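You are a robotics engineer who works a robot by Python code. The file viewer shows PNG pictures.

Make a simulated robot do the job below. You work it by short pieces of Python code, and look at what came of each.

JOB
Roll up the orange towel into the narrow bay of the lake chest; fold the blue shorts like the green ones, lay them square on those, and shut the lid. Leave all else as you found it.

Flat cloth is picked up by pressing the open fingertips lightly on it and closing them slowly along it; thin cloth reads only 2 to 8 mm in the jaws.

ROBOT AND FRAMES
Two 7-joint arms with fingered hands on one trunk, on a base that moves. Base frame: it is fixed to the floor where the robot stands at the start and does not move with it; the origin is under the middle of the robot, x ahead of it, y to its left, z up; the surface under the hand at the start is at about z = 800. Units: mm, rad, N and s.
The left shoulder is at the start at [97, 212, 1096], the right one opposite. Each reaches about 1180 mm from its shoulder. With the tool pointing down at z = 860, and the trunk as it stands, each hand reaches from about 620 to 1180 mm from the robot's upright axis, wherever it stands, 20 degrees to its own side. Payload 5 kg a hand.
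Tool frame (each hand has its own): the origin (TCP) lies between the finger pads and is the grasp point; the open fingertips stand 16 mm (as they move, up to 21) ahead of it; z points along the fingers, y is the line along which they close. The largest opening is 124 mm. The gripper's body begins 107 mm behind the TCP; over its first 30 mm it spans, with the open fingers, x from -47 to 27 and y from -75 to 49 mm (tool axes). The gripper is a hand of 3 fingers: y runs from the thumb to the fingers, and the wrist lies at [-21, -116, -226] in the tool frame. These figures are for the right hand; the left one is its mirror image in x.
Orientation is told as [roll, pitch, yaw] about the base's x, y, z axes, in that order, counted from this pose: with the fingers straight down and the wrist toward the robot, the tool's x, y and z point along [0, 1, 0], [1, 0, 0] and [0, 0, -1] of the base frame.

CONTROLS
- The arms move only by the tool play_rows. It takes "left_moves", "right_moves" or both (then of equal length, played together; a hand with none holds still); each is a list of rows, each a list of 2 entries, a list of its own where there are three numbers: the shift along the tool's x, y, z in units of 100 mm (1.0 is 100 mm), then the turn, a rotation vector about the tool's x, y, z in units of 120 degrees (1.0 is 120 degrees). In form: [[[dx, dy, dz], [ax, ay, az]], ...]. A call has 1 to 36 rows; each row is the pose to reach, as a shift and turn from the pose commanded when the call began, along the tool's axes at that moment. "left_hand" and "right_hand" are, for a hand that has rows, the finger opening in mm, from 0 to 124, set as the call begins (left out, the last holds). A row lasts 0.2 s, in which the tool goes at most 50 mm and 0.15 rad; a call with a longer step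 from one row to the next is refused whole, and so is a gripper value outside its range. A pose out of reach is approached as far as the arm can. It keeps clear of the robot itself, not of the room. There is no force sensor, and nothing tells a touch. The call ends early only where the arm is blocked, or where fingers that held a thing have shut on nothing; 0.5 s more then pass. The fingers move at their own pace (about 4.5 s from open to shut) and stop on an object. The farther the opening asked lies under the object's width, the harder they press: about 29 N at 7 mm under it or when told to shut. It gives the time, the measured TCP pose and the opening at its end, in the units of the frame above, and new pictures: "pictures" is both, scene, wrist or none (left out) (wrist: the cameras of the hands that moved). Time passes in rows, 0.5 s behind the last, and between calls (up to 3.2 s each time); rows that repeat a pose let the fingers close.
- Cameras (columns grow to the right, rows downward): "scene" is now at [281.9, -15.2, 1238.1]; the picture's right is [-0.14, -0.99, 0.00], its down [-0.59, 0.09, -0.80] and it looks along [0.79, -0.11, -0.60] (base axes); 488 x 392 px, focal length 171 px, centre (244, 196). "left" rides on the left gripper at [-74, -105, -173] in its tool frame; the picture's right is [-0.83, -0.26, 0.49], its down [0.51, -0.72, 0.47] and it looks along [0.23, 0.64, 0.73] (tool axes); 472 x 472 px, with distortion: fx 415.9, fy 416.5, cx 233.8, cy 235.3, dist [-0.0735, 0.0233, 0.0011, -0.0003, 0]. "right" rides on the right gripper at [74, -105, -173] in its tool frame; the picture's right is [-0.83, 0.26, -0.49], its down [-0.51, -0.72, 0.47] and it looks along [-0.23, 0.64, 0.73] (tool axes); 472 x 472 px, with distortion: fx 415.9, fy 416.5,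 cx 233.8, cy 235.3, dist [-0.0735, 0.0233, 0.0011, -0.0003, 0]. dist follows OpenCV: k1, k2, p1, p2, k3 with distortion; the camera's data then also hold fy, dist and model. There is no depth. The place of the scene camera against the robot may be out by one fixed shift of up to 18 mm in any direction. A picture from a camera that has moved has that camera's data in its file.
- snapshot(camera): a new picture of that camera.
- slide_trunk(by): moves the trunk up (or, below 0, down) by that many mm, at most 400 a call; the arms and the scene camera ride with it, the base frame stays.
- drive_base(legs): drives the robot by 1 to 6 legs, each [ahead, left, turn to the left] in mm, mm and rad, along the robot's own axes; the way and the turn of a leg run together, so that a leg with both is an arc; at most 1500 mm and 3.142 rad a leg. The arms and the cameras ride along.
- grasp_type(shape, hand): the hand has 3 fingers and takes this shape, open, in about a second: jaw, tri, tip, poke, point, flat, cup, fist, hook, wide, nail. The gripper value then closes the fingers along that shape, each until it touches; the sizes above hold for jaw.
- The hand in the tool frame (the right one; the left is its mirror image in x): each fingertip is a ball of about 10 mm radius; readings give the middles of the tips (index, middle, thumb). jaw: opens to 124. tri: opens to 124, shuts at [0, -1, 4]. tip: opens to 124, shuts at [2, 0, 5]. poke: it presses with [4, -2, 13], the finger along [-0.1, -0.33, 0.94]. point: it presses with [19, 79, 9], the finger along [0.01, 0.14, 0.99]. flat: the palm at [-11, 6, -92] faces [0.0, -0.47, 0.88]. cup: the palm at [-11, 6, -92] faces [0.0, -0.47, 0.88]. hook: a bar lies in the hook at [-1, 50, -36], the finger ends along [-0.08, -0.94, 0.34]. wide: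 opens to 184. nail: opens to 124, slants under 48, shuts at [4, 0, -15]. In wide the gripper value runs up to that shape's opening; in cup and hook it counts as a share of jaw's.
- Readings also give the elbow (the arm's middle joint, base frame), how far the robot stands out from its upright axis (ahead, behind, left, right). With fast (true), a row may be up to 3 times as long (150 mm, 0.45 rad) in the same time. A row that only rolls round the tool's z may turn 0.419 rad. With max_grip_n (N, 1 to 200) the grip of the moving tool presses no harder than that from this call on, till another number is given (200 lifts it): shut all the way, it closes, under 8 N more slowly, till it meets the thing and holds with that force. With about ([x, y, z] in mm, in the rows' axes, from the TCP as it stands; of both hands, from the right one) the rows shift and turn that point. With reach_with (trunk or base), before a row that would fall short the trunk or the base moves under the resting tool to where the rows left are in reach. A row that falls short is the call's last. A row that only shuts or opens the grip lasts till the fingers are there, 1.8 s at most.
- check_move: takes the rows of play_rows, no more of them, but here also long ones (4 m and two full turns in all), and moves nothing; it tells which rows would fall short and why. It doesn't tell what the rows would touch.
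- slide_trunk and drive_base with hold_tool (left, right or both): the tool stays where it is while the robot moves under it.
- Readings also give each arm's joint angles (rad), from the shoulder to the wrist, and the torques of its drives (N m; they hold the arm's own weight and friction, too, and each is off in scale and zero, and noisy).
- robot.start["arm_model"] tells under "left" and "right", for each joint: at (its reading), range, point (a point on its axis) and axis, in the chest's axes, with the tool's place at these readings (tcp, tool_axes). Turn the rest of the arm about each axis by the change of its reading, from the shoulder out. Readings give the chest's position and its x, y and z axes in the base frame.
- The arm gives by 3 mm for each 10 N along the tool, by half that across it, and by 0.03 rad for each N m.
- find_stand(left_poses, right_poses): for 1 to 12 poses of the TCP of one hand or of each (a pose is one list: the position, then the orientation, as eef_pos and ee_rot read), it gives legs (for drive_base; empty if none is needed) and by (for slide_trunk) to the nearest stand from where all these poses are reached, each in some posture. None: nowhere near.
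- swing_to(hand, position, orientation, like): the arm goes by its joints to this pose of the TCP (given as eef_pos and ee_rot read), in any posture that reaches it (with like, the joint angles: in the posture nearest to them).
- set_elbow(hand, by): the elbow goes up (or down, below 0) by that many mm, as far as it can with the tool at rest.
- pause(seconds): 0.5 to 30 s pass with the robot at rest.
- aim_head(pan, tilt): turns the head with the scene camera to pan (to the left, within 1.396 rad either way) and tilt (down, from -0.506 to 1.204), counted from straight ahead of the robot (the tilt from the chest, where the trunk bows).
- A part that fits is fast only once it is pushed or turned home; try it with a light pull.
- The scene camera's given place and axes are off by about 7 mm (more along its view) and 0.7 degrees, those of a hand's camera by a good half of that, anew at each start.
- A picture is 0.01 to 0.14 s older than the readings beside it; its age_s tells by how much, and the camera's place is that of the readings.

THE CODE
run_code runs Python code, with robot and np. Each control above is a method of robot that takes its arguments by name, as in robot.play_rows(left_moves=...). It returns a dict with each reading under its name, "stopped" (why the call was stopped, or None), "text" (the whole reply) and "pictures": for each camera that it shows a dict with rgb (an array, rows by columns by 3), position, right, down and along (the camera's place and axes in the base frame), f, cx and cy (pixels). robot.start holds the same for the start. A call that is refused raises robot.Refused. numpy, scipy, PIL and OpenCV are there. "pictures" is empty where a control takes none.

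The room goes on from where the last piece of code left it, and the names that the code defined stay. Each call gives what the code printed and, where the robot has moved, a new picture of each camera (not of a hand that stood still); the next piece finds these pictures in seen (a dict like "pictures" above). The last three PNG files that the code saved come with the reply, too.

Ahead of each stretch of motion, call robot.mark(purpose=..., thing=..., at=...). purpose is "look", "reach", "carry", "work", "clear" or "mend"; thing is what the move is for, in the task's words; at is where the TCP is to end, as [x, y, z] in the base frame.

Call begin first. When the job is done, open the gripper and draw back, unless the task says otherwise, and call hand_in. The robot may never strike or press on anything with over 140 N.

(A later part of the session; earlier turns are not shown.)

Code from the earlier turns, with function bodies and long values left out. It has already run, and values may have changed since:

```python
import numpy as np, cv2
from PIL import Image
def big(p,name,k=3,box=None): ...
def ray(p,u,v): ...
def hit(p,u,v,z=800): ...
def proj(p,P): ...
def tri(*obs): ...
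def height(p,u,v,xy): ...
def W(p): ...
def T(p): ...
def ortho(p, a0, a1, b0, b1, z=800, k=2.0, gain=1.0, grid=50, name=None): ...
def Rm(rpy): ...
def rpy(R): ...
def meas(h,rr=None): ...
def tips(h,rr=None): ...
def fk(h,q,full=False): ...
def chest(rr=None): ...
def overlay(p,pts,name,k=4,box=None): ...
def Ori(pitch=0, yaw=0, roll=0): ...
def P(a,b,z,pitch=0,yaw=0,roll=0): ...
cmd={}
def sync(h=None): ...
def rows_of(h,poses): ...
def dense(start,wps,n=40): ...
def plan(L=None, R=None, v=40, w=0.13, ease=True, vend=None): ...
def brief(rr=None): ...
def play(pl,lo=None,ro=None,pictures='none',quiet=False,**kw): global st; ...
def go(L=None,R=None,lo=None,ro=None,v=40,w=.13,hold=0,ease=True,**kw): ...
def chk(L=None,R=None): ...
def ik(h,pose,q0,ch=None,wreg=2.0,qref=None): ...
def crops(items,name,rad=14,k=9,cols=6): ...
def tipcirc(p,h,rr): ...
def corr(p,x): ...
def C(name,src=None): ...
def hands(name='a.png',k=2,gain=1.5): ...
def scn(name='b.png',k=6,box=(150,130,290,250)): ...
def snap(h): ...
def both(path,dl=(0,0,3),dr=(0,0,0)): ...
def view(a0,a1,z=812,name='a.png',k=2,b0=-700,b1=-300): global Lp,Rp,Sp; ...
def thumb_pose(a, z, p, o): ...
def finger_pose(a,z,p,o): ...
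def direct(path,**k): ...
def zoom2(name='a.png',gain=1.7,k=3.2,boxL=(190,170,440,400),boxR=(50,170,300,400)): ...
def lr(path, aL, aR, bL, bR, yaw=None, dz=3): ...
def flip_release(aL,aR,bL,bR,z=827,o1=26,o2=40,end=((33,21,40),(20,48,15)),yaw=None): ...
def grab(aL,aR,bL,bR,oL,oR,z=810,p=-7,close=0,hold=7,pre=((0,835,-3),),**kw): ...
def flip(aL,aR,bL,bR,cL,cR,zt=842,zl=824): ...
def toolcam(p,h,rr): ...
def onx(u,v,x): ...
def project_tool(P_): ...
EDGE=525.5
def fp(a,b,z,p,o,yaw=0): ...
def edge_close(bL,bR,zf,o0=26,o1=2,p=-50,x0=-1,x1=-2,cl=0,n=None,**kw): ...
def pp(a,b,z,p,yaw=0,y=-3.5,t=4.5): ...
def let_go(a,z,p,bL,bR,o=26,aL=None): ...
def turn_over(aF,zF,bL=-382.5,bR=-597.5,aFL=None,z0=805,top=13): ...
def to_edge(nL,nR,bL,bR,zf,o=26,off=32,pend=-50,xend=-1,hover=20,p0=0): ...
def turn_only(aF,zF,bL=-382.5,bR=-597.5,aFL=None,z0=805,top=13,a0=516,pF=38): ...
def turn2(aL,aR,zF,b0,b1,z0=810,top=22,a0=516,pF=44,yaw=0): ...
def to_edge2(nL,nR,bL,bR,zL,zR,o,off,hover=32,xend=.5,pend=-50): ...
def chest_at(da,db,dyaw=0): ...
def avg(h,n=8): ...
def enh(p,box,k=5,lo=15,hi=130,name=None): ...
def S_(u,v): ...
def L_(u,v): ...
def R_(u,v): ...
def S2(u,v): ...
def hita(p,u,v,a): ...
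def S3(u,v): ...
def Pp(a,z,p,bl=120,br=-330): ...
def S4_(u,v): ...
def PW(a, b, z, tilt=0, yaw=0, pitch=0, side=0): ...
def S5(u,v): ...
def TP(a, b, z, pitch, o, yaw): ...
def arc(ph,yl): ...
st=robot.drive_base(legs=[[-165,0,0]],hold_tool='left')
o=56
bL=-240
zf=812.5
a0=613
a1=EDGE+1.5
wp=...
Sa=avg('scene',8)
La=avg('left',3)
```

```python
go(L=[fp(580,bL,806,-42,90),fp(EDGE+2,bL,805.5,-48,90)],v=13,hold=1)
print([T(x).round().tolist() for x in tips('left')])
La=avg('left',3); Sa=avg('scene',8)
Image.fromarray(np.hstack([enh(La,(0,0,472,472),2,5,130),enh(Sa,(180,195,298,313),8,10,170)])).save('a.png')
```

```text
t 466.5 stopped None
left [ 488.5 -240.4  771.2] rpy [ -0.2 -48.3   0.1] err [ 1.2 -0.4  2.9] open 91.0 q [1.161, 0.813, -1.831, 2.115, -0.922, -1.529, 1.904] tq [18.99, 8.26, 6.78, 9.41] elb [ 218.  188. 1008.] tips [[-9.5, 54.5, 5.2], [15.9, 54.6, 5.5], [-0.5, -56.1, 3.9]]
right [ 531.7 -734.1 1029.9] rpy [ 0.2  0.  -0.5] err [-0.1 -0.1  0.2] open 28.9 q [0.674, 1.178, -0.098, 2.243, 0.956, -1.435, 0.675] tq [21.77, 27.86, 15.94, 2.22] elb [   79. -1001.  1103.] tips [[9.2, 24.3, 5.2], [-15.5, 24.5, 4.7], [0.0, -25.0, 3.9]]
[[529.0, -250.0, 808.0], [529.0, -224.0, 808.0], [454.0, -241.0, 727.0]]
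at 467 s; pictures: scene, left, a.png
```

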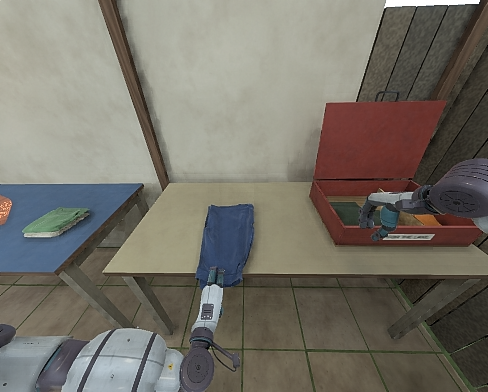

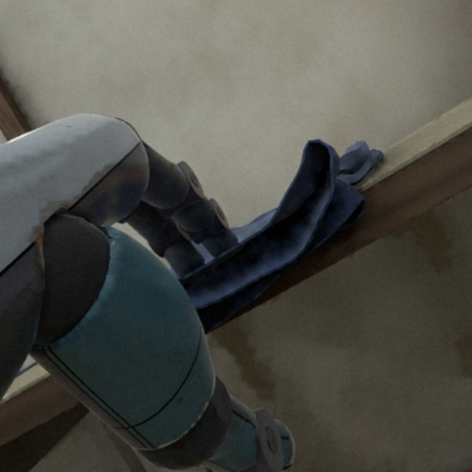

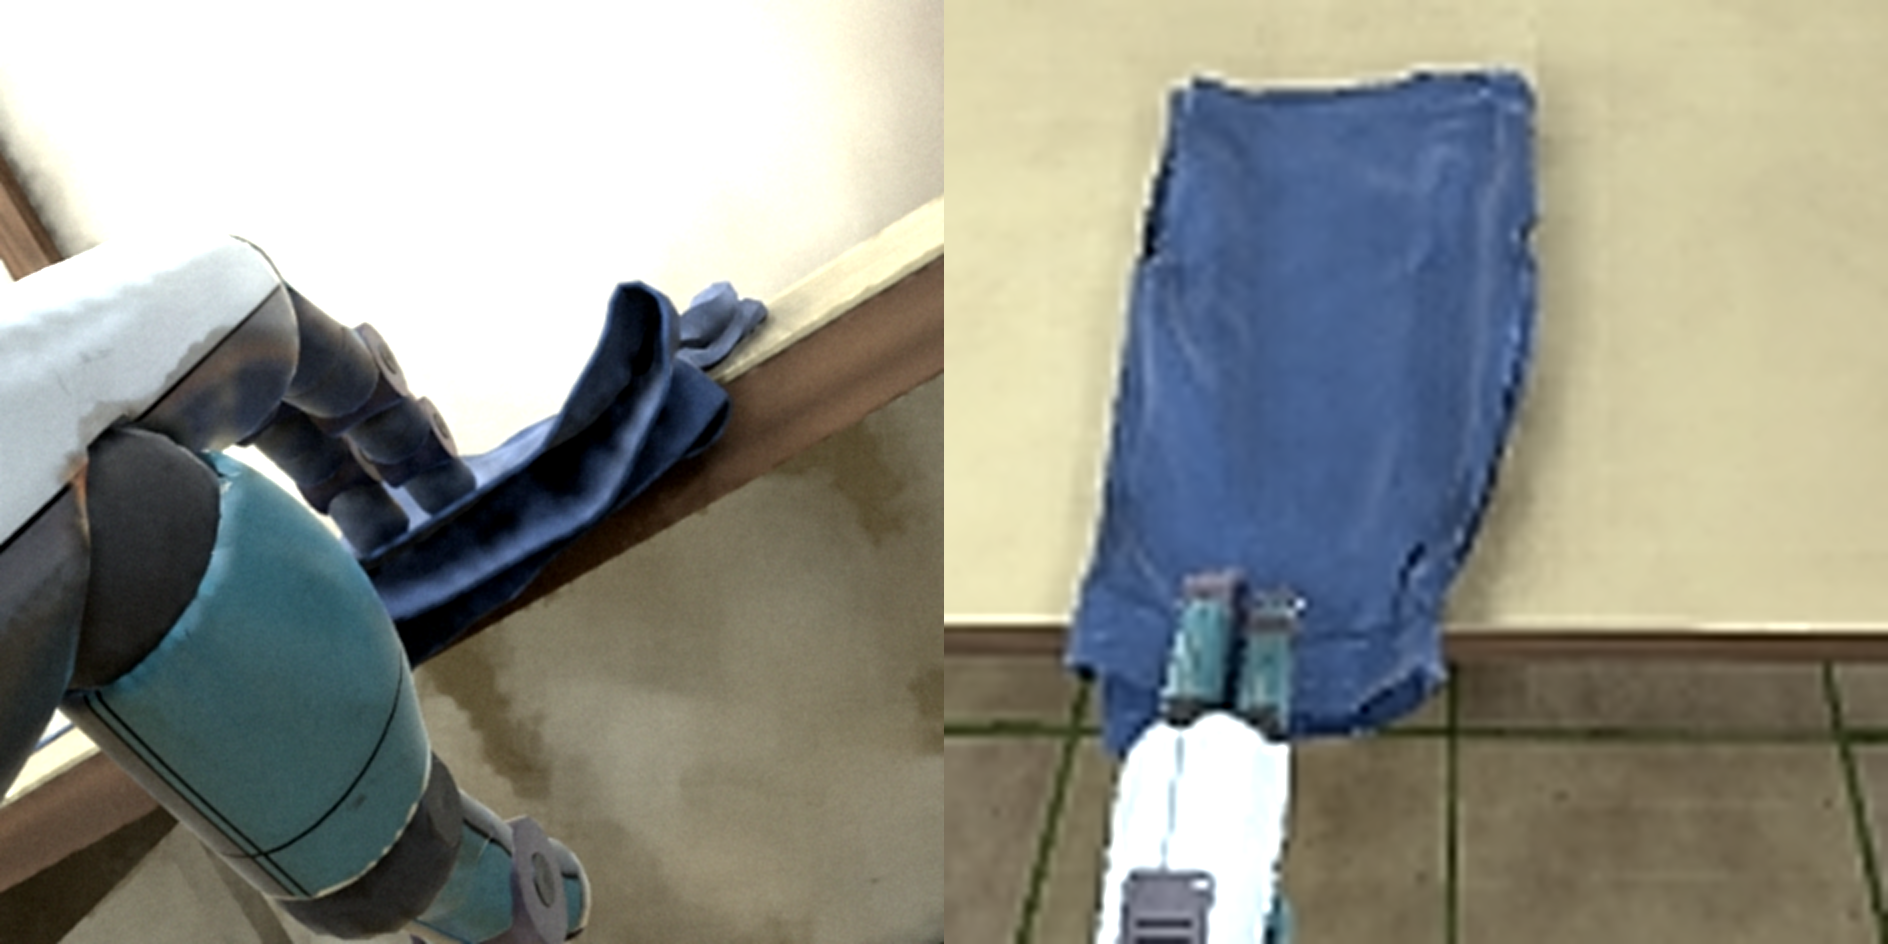

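```python
n=18; os_=[90+(2-90)*min(1,i/n) for i in range(1,n+3)]
pl={'left':[fp(EDGE+2-4*min(1,(i+1)/n),bL,807.5+1.5*min(1,(i+1)/n),-48,o) for i,o in enumerate(os_)]}
play(pl,lo=0)
L1=snap('left')
robot.mark(purpose='work',thing='blue shorts (fold the waist over)',at=W([535,-240,880]).tolist())
go(L=[P(517,-240,835,-44,0),P(533,-240,882,-34,0)],v=18)
La=avg('left',3); Sa=avg('scene',8)
Image.fromarray(np.hstack([enh(L1,(100,130,472,472),1.9,5,130),enh(La,(100,130,472,472),1.9,5,130),enh(Sa,(180,195,270,288),7,10,170)[:650]])).save('d.png')
```

```text
t 471.4 stopped None
left [ 512.8 -240.1  804.3] rpy [ -0.2 -48.1   0.1] err [ 0.1 -0.1 -0.2] open 60.5 q [1.211, 0.831, -1.794, 2.157, -0.85, -1.503, 1.862] tq [24.52, 7.49, 11.35, 10.68] elb [ 228.  195. 1024.] tips [[-7.8, 45.0, 4.9], [16.3, 38.6, 5.3], [-0.4, -36.1, 3.1]]
right [ 531.9 -734.1 1029.8] rpy [ 0.2  0.  -0.5] err [ 0.1 -0.1  0.1] open 28.9 q [0.674, 1.178, -0.098, 2.243, 0.956, -1.435, 0.675] tq [21.69, 27.45, 16.17, 1.83] elb [   79. -1001.  1103.] tips [[9.2, 24.3, 5.2], [-15.5, 24.5, 4.7], [0.0, -25.0, 3.9]]
t 473.2 stopped None
left [ 532.3 -240.2  881.3] rpy [ -0.3 -34.1   0.2] err [-0.7 -0.2 -0.7] open 8.9 q [1.374, 0.887, -1.67, 2.334, -0.363, -1.466, 1.676] tq [27.33, 7.28, 13.6, 9.65] elb [ 253.  214. 1082.] tips [[-8.7, 13.7, 6.5], [14.5, 10.8, 5.3], [0.4, -19.4, 4.0]]
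right [ 531.9 -734.1 1029.7] rpy [ 0.2  0.  -0.5] err [ 0.1 -0.1  0. ] open 28.9 q [0.672, 1.176, -0.099, 2.243, 0.955, -1.433, 0.674] tq [20.61, 26.73, 16.5, 2.08] elb [   79. -1001.  1104.] tips [[9.2, 24.3, 5.2], [-15.5, 24.5, 4.7], [0.0, -25.0, 3.9]]
at 474 s; pictures: scene, left
```

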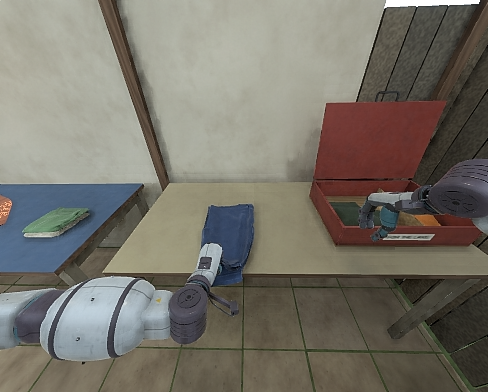

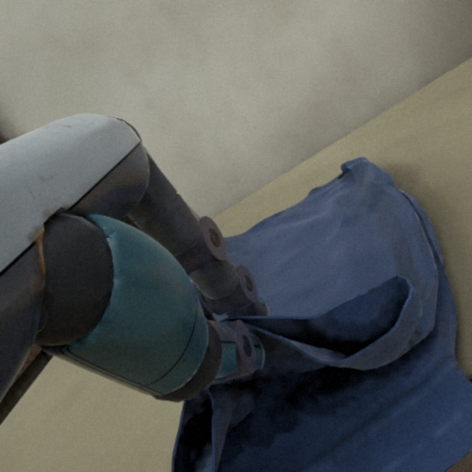

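```python
Image.fromarray(np.hstack([enh(L1,(60,100,472,472),2.3,5,130),enh(La,(60,100,472,472),2.3,5,130)])).save('a.png')
enh(Sa,(180,195,280,300),9,10,170,'b.png');
print(st['text'][-900:])
```

```text
4.0]]
left_joint angles: [1.374, 0.887, -1.67, 2.334, -0.363, -1.466, 1.676]
left_joint torques: [27.33, 7.28, 13.6, 9.65, -2.03, -0.24, 0.01]
left_elbow: [277.2, 181.0, 1082.0]
right_eef_pos: [437.8, -793.8, 1029.7]
right_ee_rot: [0.003, 0.0, -0.131]
right_opening: 28.9
right_shape: jaw
right_fingertips: [[9.2, 24.3, 5.2], [-15.5, 24.5, 4.7], [0.0, -25.0, 3.9]]
right_joint angles: [0.672, 1.176, -0.099, 2.243, 0.955, -1.433, 0.674]
right_joint torques: [20.61, 26.73, 16.5, 2.08, -0.68, 1.19, -0.09]
right_elbow: [-43.9, -1002.9, 1103.9]
left joints allow a turn about the tool's z of: [1.745, -2.094]
trunk travel left (down, up): [-466.0, 97.0]
robot x, y, heading: [-114.8, -337.0, -0.111]
stands out: [670.0, 260.0, 640.0, 750.0]
chest position: [-70.2, -343.6, 1283.6]
chest axes: [[0.9086, -0.1027, -0.4048], [0.1124, 0.9937, 0.0], [0.4022, -0.0455, 0.9144]]
head pan, tilt: [0.002, 0.599]
at 474 s; pictures: a.png, b.png
```

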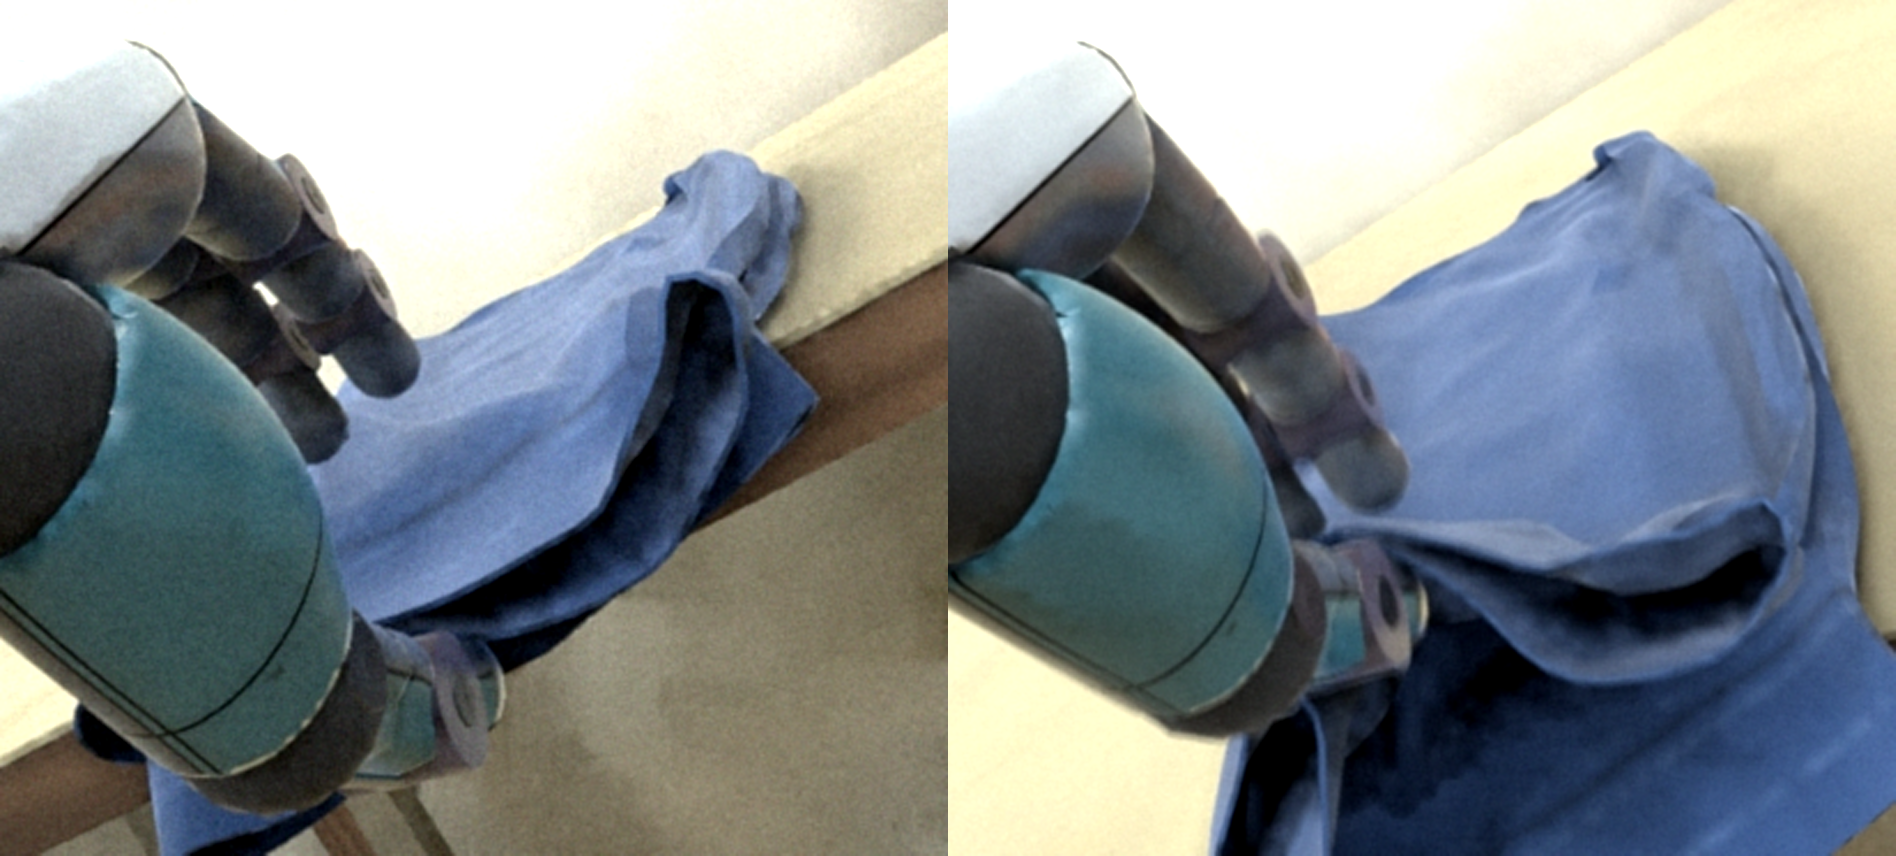

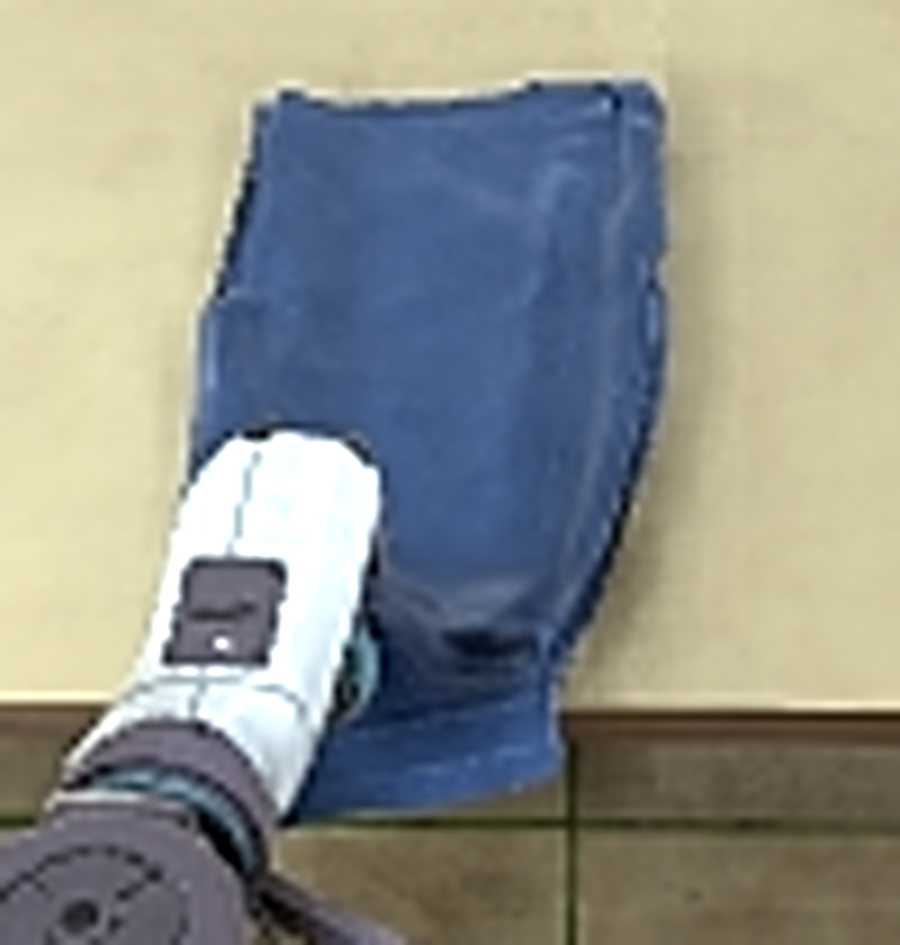

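```python
robot.mark(purpose='mend',thing='blue shorts (regrip the whole waistband)',at=W([513,-240,811]).tolist())
go(L=[P(508,-240,848,-46,0),P(494,-240,820,-54,0)],v=16,quiet=True)
go(L=[P(490,-240,820,-55,0)],lo=60,hold=11,quiet=True)
go(L=[P(468,-240,818,-55,0),P(466,-240,800,-55,0)],v=12)
print([T(x).round().tolist() for x in tips('left')])
La=avg('left',3); Sa=avg('scene',8)
Image.fromarray(np.hstack([enh(La,(0,0,472,472),2,5,130),enh(Sa,(180,195,298,313),8,10,170)])).save('a.png')
```

```text
t 479.8 stopped None
left [ 465.8 -239.8  800.8] rpy [  0.  -55.1  -0.2] err [-0.2  0.2  0.8] open 60.5 q [1.133, 0.822, -1.854, 2.152, -1.073, -1.606, 1.888] tq [21.16, 8.34, 9.85, 10.99] elb [ 208.  192. 1003.] tips [[-8.3, 39.8, 4.0], [15.4, 40.5, 5.3], [-0.5, -40.9, 4.3]]
right [ 531.8 -734.  1029.9] rpy [ 0.2  0.  -0.5] err [0.  0.  0.2] open 28.9 q [0.674, 1.178, -0.098, 2.243, 0.956, -1.435, 0.675] tq [21.71, 28.07, 16.06, 2.15] elb [   79. -1001.  1103.] tips [[9.2, 24.3, 5.2], [-15.5, 24.5, 4.7], [0.0, -25.0, 3.9]]
[[492.0, -248.0, 831.0], [493.0, -224.0, 831.0], [446.0, -240.0, 765.0]]
at 480 s; pictures: scene, left, a.png
```

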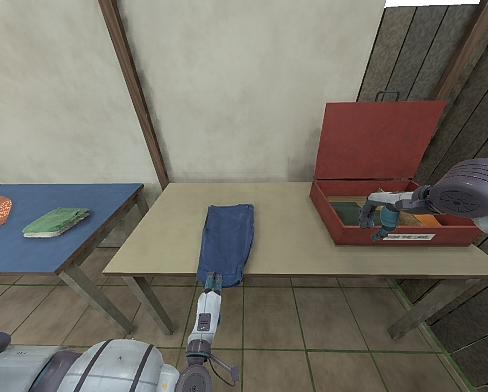

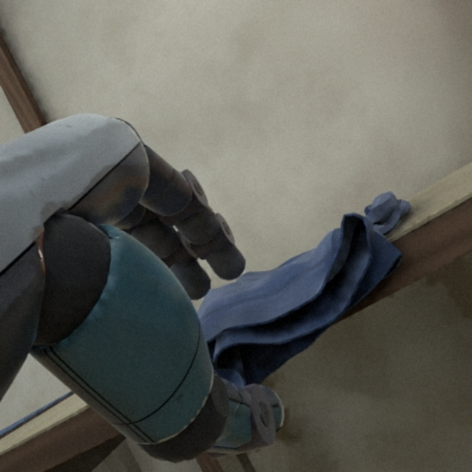

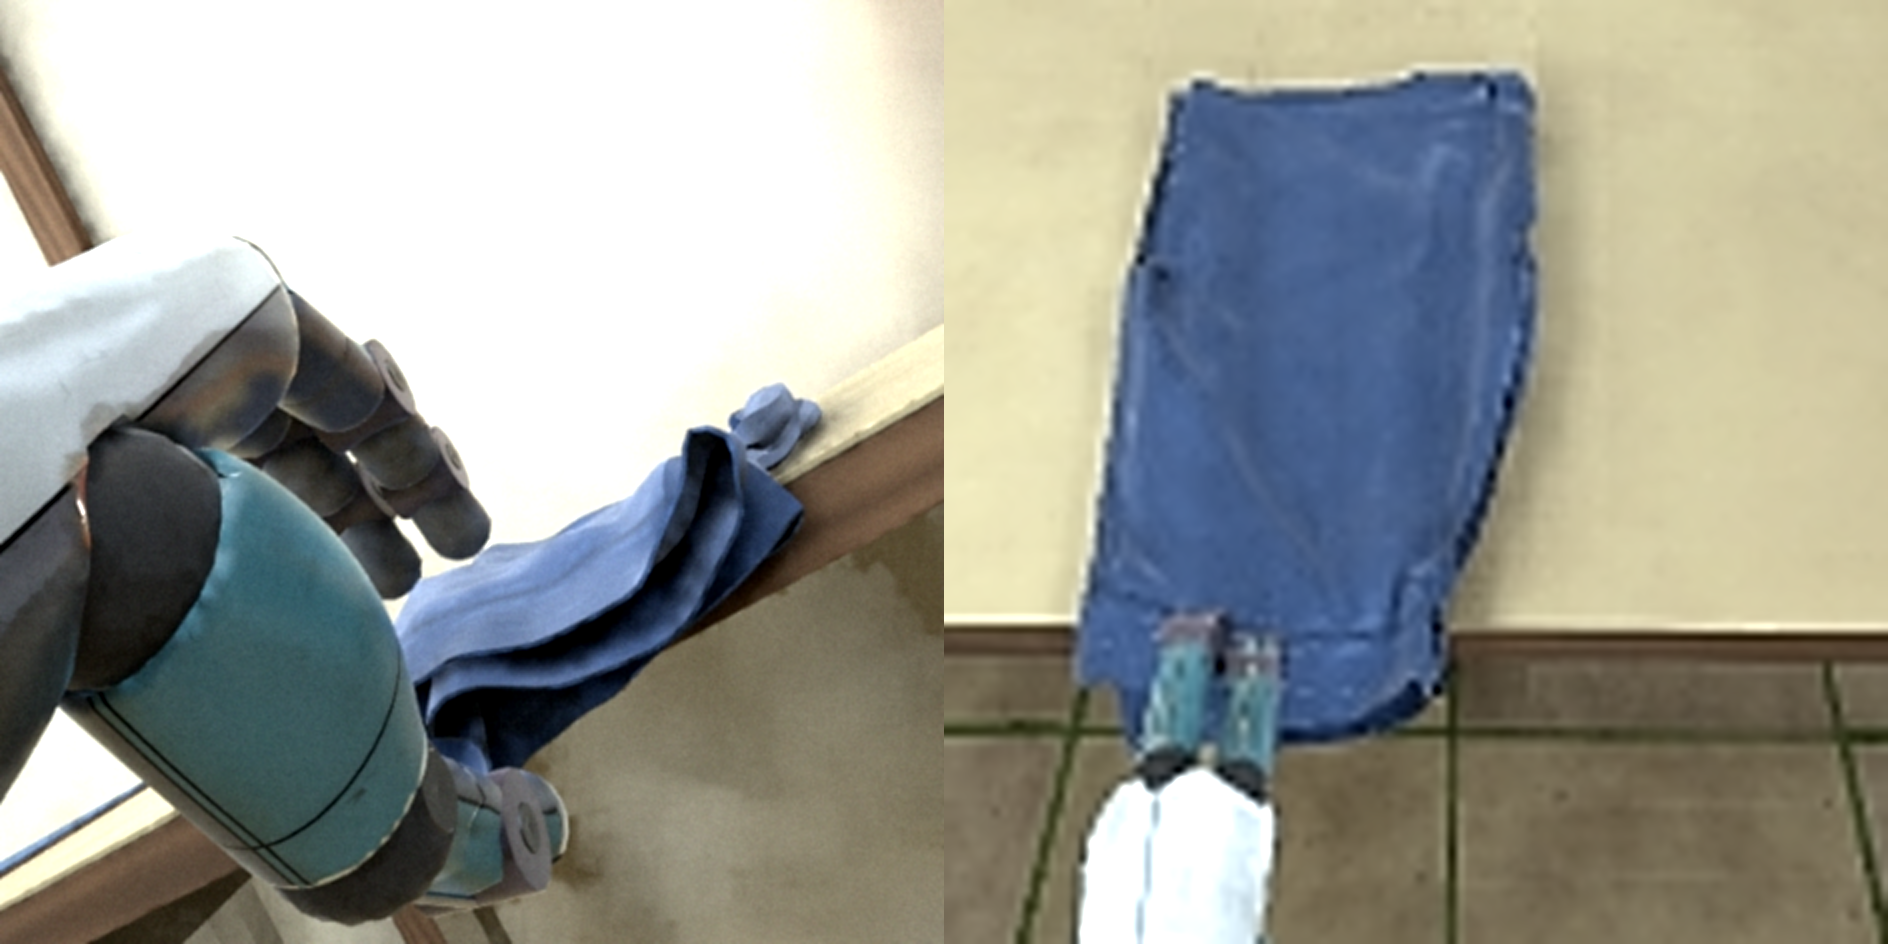

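```python
go(L=[TP(450,-240,738,-55,90,0)],lo=90,v=5,hold=2,quiet=True)
go(L=[TP(503,-240,740,-55,90,0)],v=14,hold=1)
print([T(x).round().tolist() for x in tips('left')])
La=avg('left',3); enh(La,(0,0,472,472),2,5,120,'a.png');
```

```text
t 482.7 stopped None
left [ 532.1 -239.9  787. ] rpy [  0.1 -55.   -0.2] err [-0.   0.1 -0.6] open 89.6 q [1.189, 0.791, -1.812, 2.037, -0.991, -1.515, 1.944] tq [25.09, 7.04, 11.3, 10.45] elb [ 232.  180. 1009.] tips [[-8.4, 54.2, 3.9], [15.8, 54.1, 4.3], [-0.3, -55.7, 4.4]]
right [ 531.8 -734.  1029.9] rpy [ 0.2  0.  -0.5] err [0.  0.  0.2] open 28.9 q [0.675, 1.178, -0.098, 2.244, 0.956, -1.435, 0.675] tq [20.94, 27.7, 16.21, 2.36] elb [   79. -1001.  1103.] tips [[9.2, 24.3, 5.2], [-15.5, 24.5, 4.7], [0.0, -25.0, 3.9]]
[[566.0, -248.0, 829.0], [567.0, -224.0, 829.0], [504.0, -240.0, 739.0]]
at 483 s; pictures: scene, left, a.png
```

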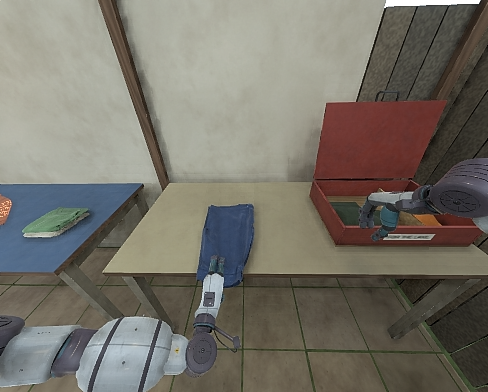

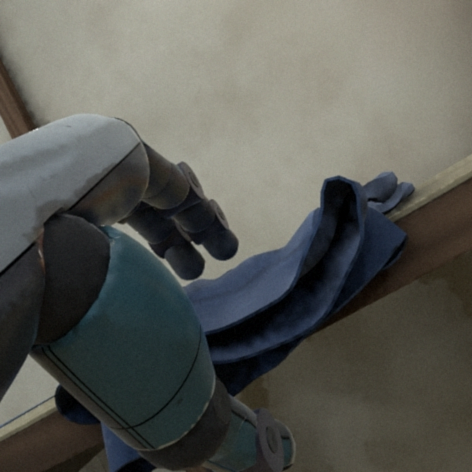

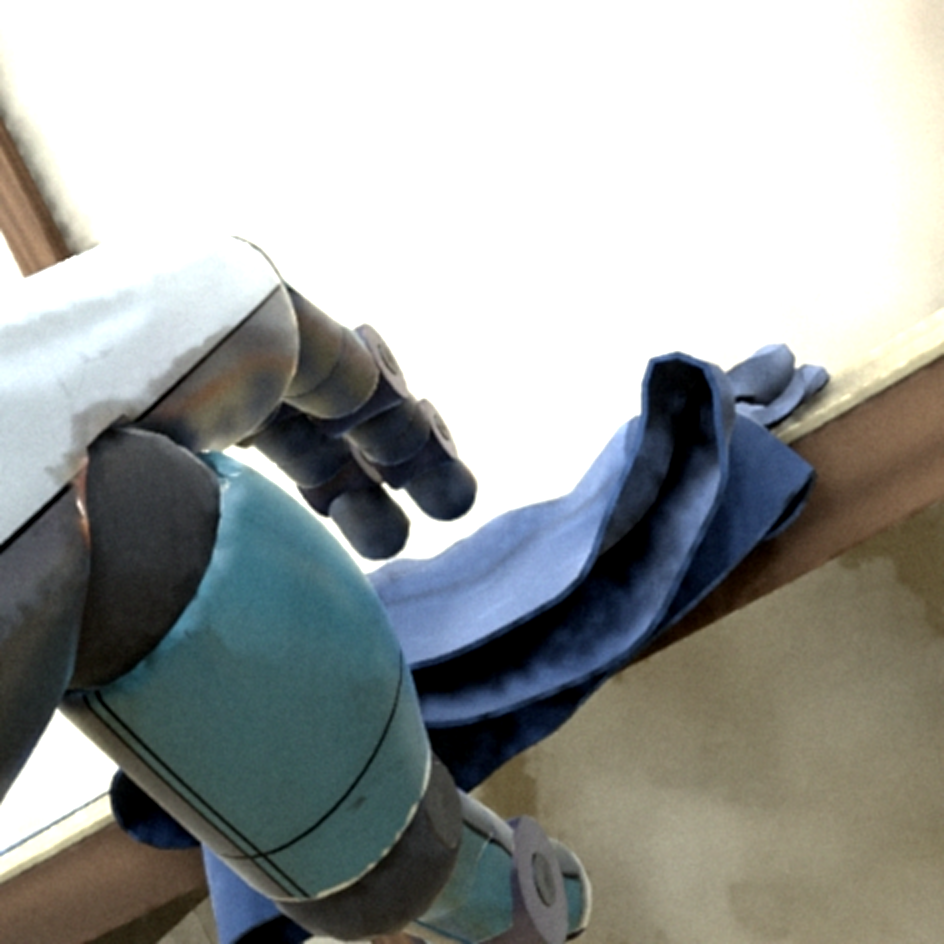

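```python
n=17; rows=[]
for i in range(1,n+4):
    o=90+(4-90)*min(1,i/n); f=min(1,i/10)
    rows.append(TP(503+6*f,-240,740+62*f,-55+3*f,o,0))
play({'left':rows},lo=0)
k=0
while st['left_opening']>9 and k<4:
    o0=st['left_opening']; play({'left':[cmd['left']]*4}); k+=1
    if abs(st['left_opening']-o0)<1: break
print([T(x).round().tolist() for x in tips('left')])
La=avg('left',3); enh(La,(0,0,472,472),2,5,120,'a.png');
```

```text
t 486.7 stopped None
left [ 513.6 -240.   814.2] rpy [ -0.  -52.1  -0.1] err [-0.4  0.   0. ] open 0.0 q [1.196, 0.829, -1.791, 2.147, -0.932, -1.52, 1.871] tq [22.37, 8.11, 9.8, 10.95] elb [ 225.  194. 1020.] tips [[-9.4, 4.4, 6.4], [16.0, 5.1, 5.3], [0.1, -14.8, 4.3]]
right [ 531.8 -734.1 1029.8] rpy [ 0.2  0.  -0.5] err [ 0.  -0.1  0.1] open 28.9 q [0.674, 1.178, -0.098, 2.243, 0.956, -1.435, 0.675] tq [20.7, 27.02, 16.27, 2.35] elb [   79. -1001.  1103.] tips [[9.2, 24.3, 5.2], [-15.5, 24.5, 4.7], [0.0, -25.0, 3.9]]
[[521.0, -249.0, 814.0], [521.0, -224.0, 815.0], [508.0, -240.0, 800.0]]
at 487 s; pictures: scene, left, a.png
```

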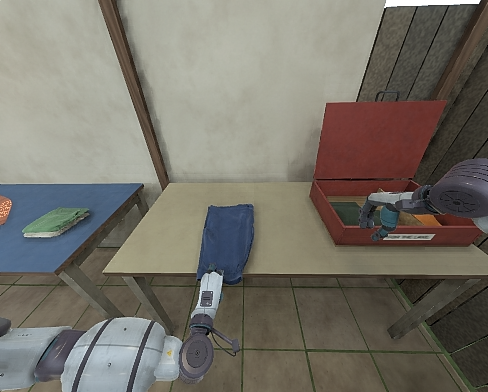

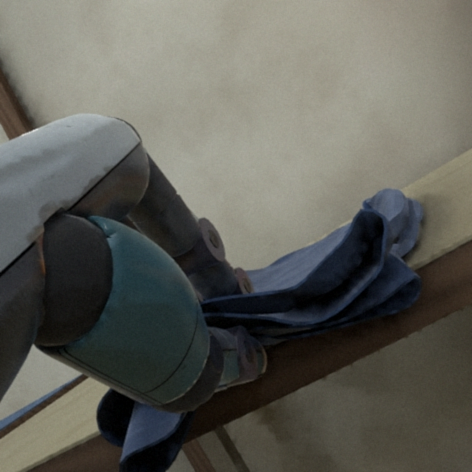

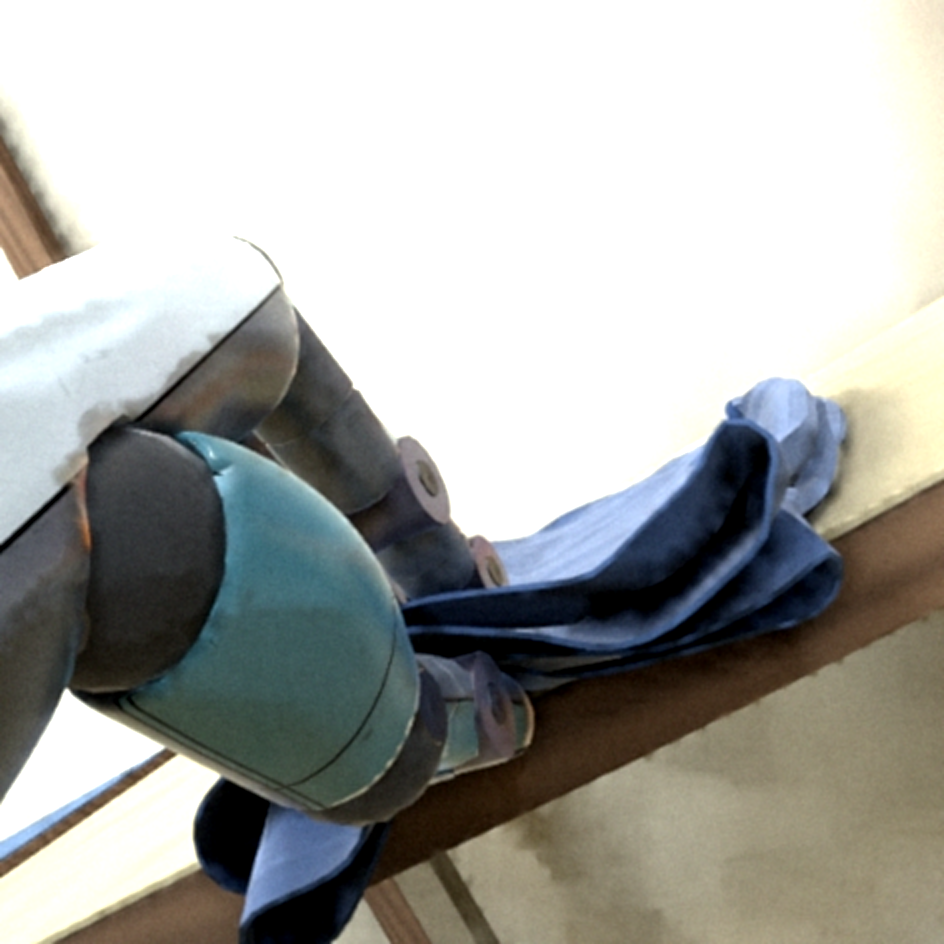

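```python
Sa=avg('scene',10)
ortho(Sa,440,1020,-440,-90,z=808,k=1.8,gain=1.5,name='a.png')
q=np.array(st['left_joint angles'])
for da,pts_ in ((0,[(540,900,-35),(600,975,-20),(660,1005,-10)]),(130,[(790,1005,-10),(860,955,10),(920,890,25),(955,850,35),(985,850,35)])):
    ch=chest_at(da,0)
    for a,z,p in pts_:
        q,e,pts=ik('left',P(a,-236,z,p,0),q,ch=ch); print(da,a,z,p,q.round(2),round(e,1),T(pts[3]).round())
```

```text
0 540 900 -35 [ 1.4   0.9  -1.66  2.35 -0.34 -1.46  1.66] 0.0 [ 254.  218. 1092.]
0 600 975 -20 [ 1.62  0.88 -1.49  2.28  0.28 -1.41  1.47] 0.0 [ 296.  212. 1159.]
0 660 1005 -10 [ 1.73  0.82 -1.41  2.08  0.61 -1.37  1.3 ] 0.0 [ 328.  190. 1188.]
130 790 1005 -10 [ 1.73  0.82 -1.41  2.08  0.61 -1.37  1.3 ] 0.0 [ 458.  190. 1188.]
130 860 955 10 [ 1.73  0.65 -1.37  1.66  0.98 -1.36  1.  ] 0.0 [ 506.  129. 1178.]
130 920 890 25 [ 1.71  0.44 -1.35  1.17  1.16 -1.4   0.71] 0.0 [ 549.   41. 1157.]
130 955 850 35 [ 1.71  0.22 -1.33  0.68  1.25 -1.44  0.43] 0.0 [ 577.  -62. 1154.]
130 985 850 35 [ 1.76  0.05 -1.32  0.3   1.26 -1.39  0.24] 0.1 [ 588. -145. 1175.]
at 487 s; pictures: a.png
```

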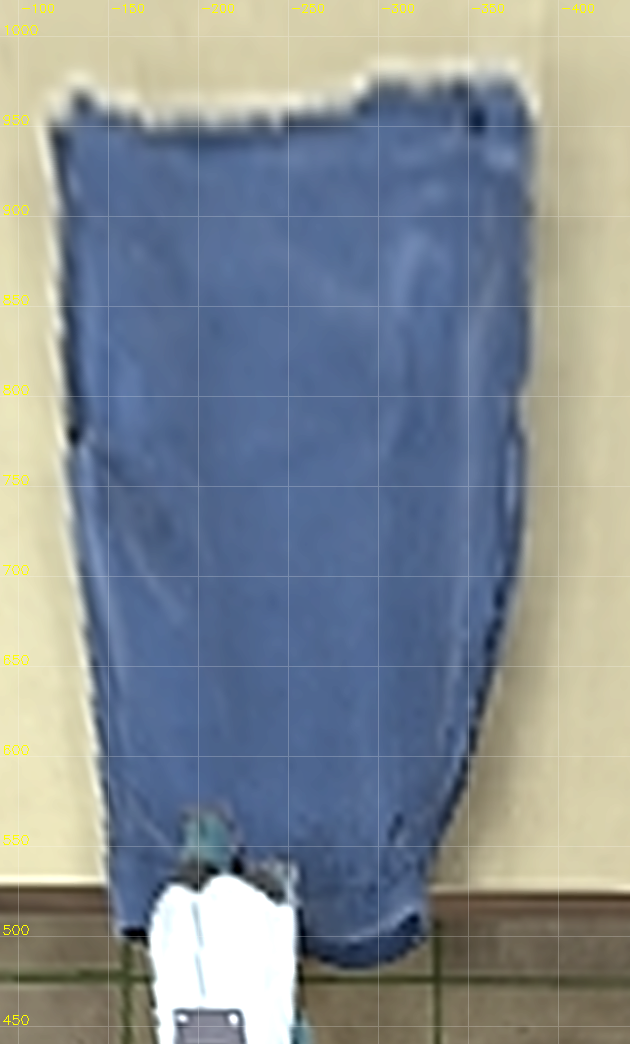

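```python
robot.mark(purpose='work',thing='blue shorts (fold the waist over the legs)',at=W([975,-204,848]).tolist())
go(L=[P(520,-240,850,-46,1),P(545,-238,905,-35,2),P(600,-233,975,-20,3),P(675,-227,1015,-8,4)],v=[20,28,30,30],quiet=True)
st=robot.drive_base(legs=[[155,10,0]]); sync(); brief(); print(st['robot x, y, heading'])
La=avg('left',3); Sa=avg('scene',8)
Image.fromarray(np.hstack([enh(La,(0,0,472,472),2,5,140),enh(Sa,(160,165,278,283),8,10,170)])).save('a.png')
```

```text
t 491.7 stopped None
left [ 828.  -213.9 1015.1] rpy [-0.1 -8.1  4. ] err [0. 0. 0.] open 0.0 q [1.726, 0.794, -1.37, 2.033, 0.658, -1.424, 1.293] tq [38.67, 1.43, 19.5, 1.66] elb [ 489.  195. 1187.] tips [[-9.3, 3.8, 5.3], [16.6, 2.4, 4.4], [0.1, -14.8, 4.3]]
right [ 686.4 -721.3 1030.3] rpy [ 0.2 -0.1 -0.3] err [0. 0. 0.] open 28.9 q [0.675, 1.178, -0.098, 2.244, 0.958, -1.436, 0.675] tq [21.15, 27.34, 16.22, 2.64] elb [ 235. -989. 1103.] tips [[9.2, 24.3, 5.2], [-15.5, 24.5, 4.7], [0.0, -25.0, 3.9]]
[39.5, -350.2, -0.11]
at 492 s; pictures: scene, right, left, a.png
```

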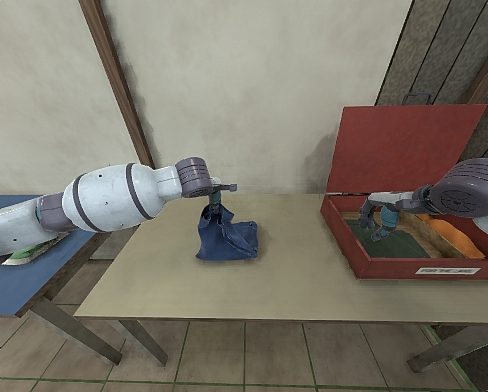

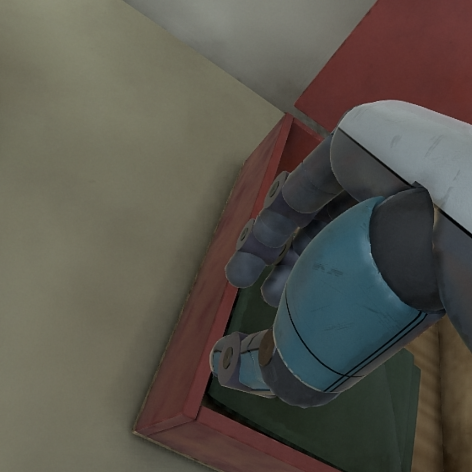

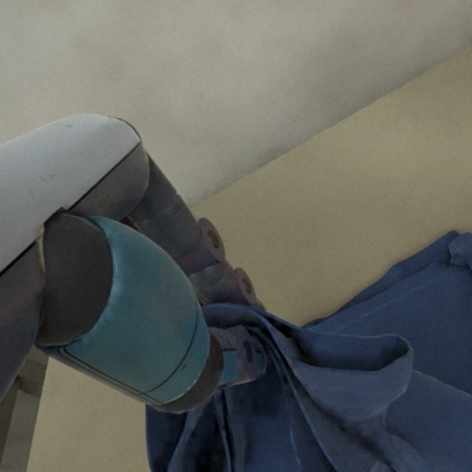

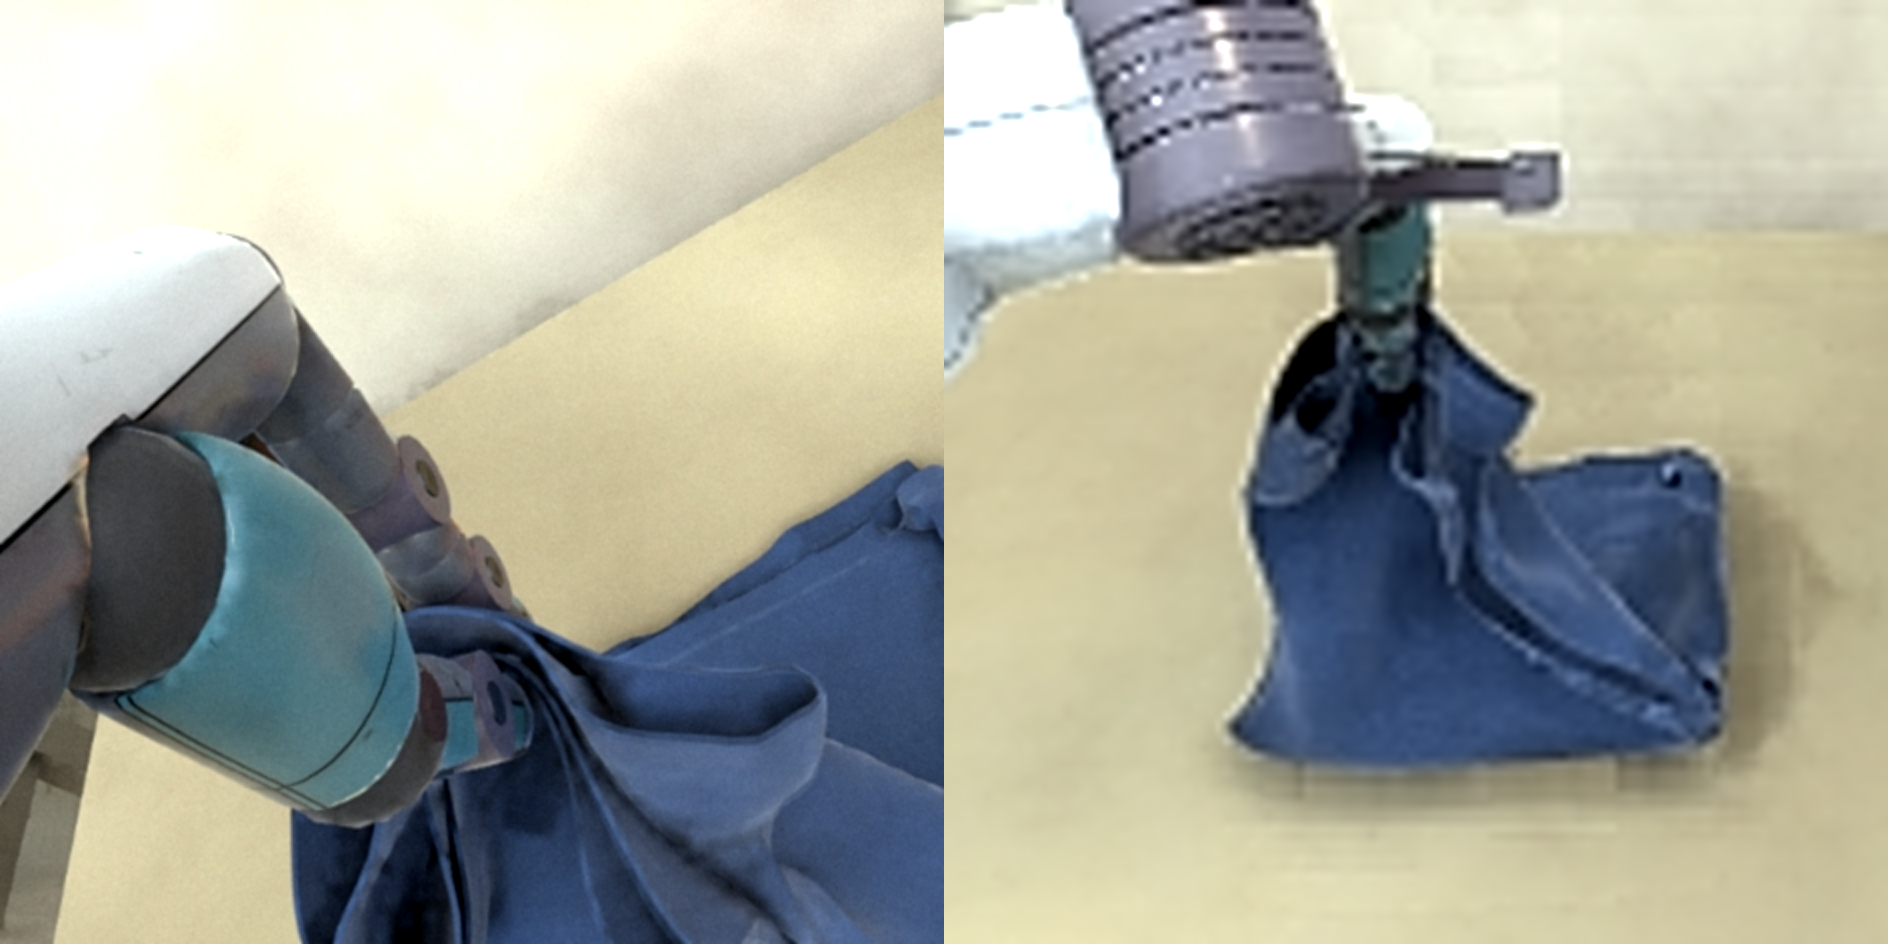

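```python
go(L=[P(895,-209,960,10,4.5),P(945,-205,900,26,4.5),P(975,-203,858,36,4.5)],v=[26,22,16],hold=1)
La=avg('left',3); Sa=avg('scene',10)
Image.fromarray(np.hstack([enh(La,(0,0,472,472),2,5,140),enh(Sa,(180,180,274,274),10.05,10,170)[:944]])).save('a.png')
```

```text
t 497.2 stopped None
left [ 975.7 -203.5  857.6] rpy [-0.2 35.8  4.6] err [ 0.7 -0.5 -0.4] open 0.0 q [1.728, 0.267, -1.351, 0.721, 1.285, -1.457, 0.51] tq [53.55, -1.5, 11.7, 3.53] elb [ 598.  -28. 1160.] tips [[-9.3, 3.8, 5.3], [16.6, 2.4, 4.4], [0.1, -14.8, 4.3]]
right [ 686.9 -721.1 1029.8] rpy [ 0.2  0.  -0.3] err [ 0.5  0.3 -0.5] open 28.9 q [0.675, 1.178, -0.098, 2.244, 0.956, -1.435, 0.675] tq [20.84, 27.72, 16.43, 1.94] elb [ 235. -989. 1103.] tips [[9.2, 24.3, 5.2], [-15.5, 24.5, 4.7], [0.0, -25.0, 3.9]]
at 497 s; pictures: scene, left, a.png
```

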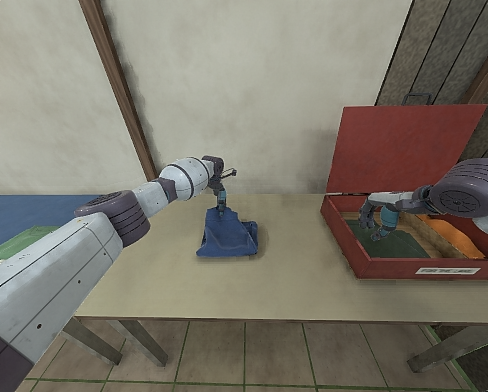

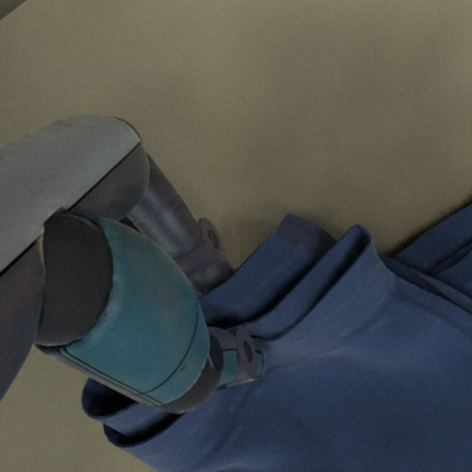

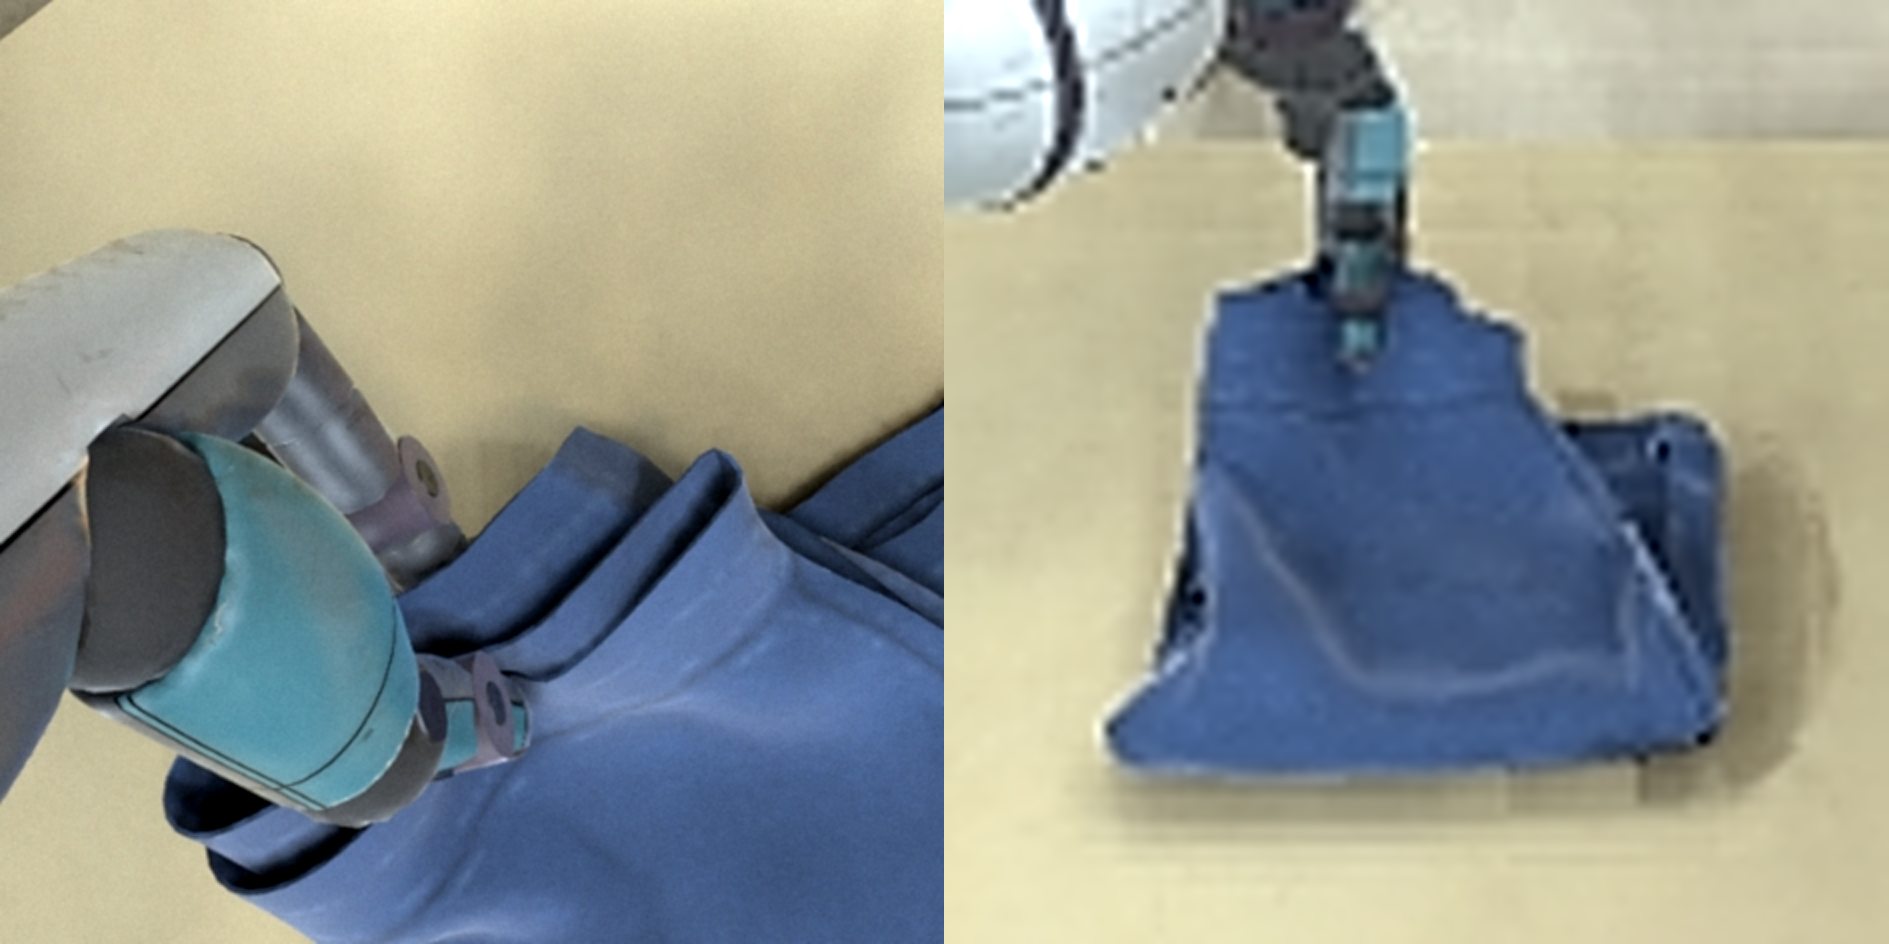

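```python
Image.fromarray(np.hstack([ortho(Sa,700,1080,-420,-70,z=820,k=2.5,gain=1.5),ortho(La,700,1080,-420,-70,z=825,k=2.5,gain=2)])).save('a.png')
```

```text
at 497 s; pictures: a.png
```

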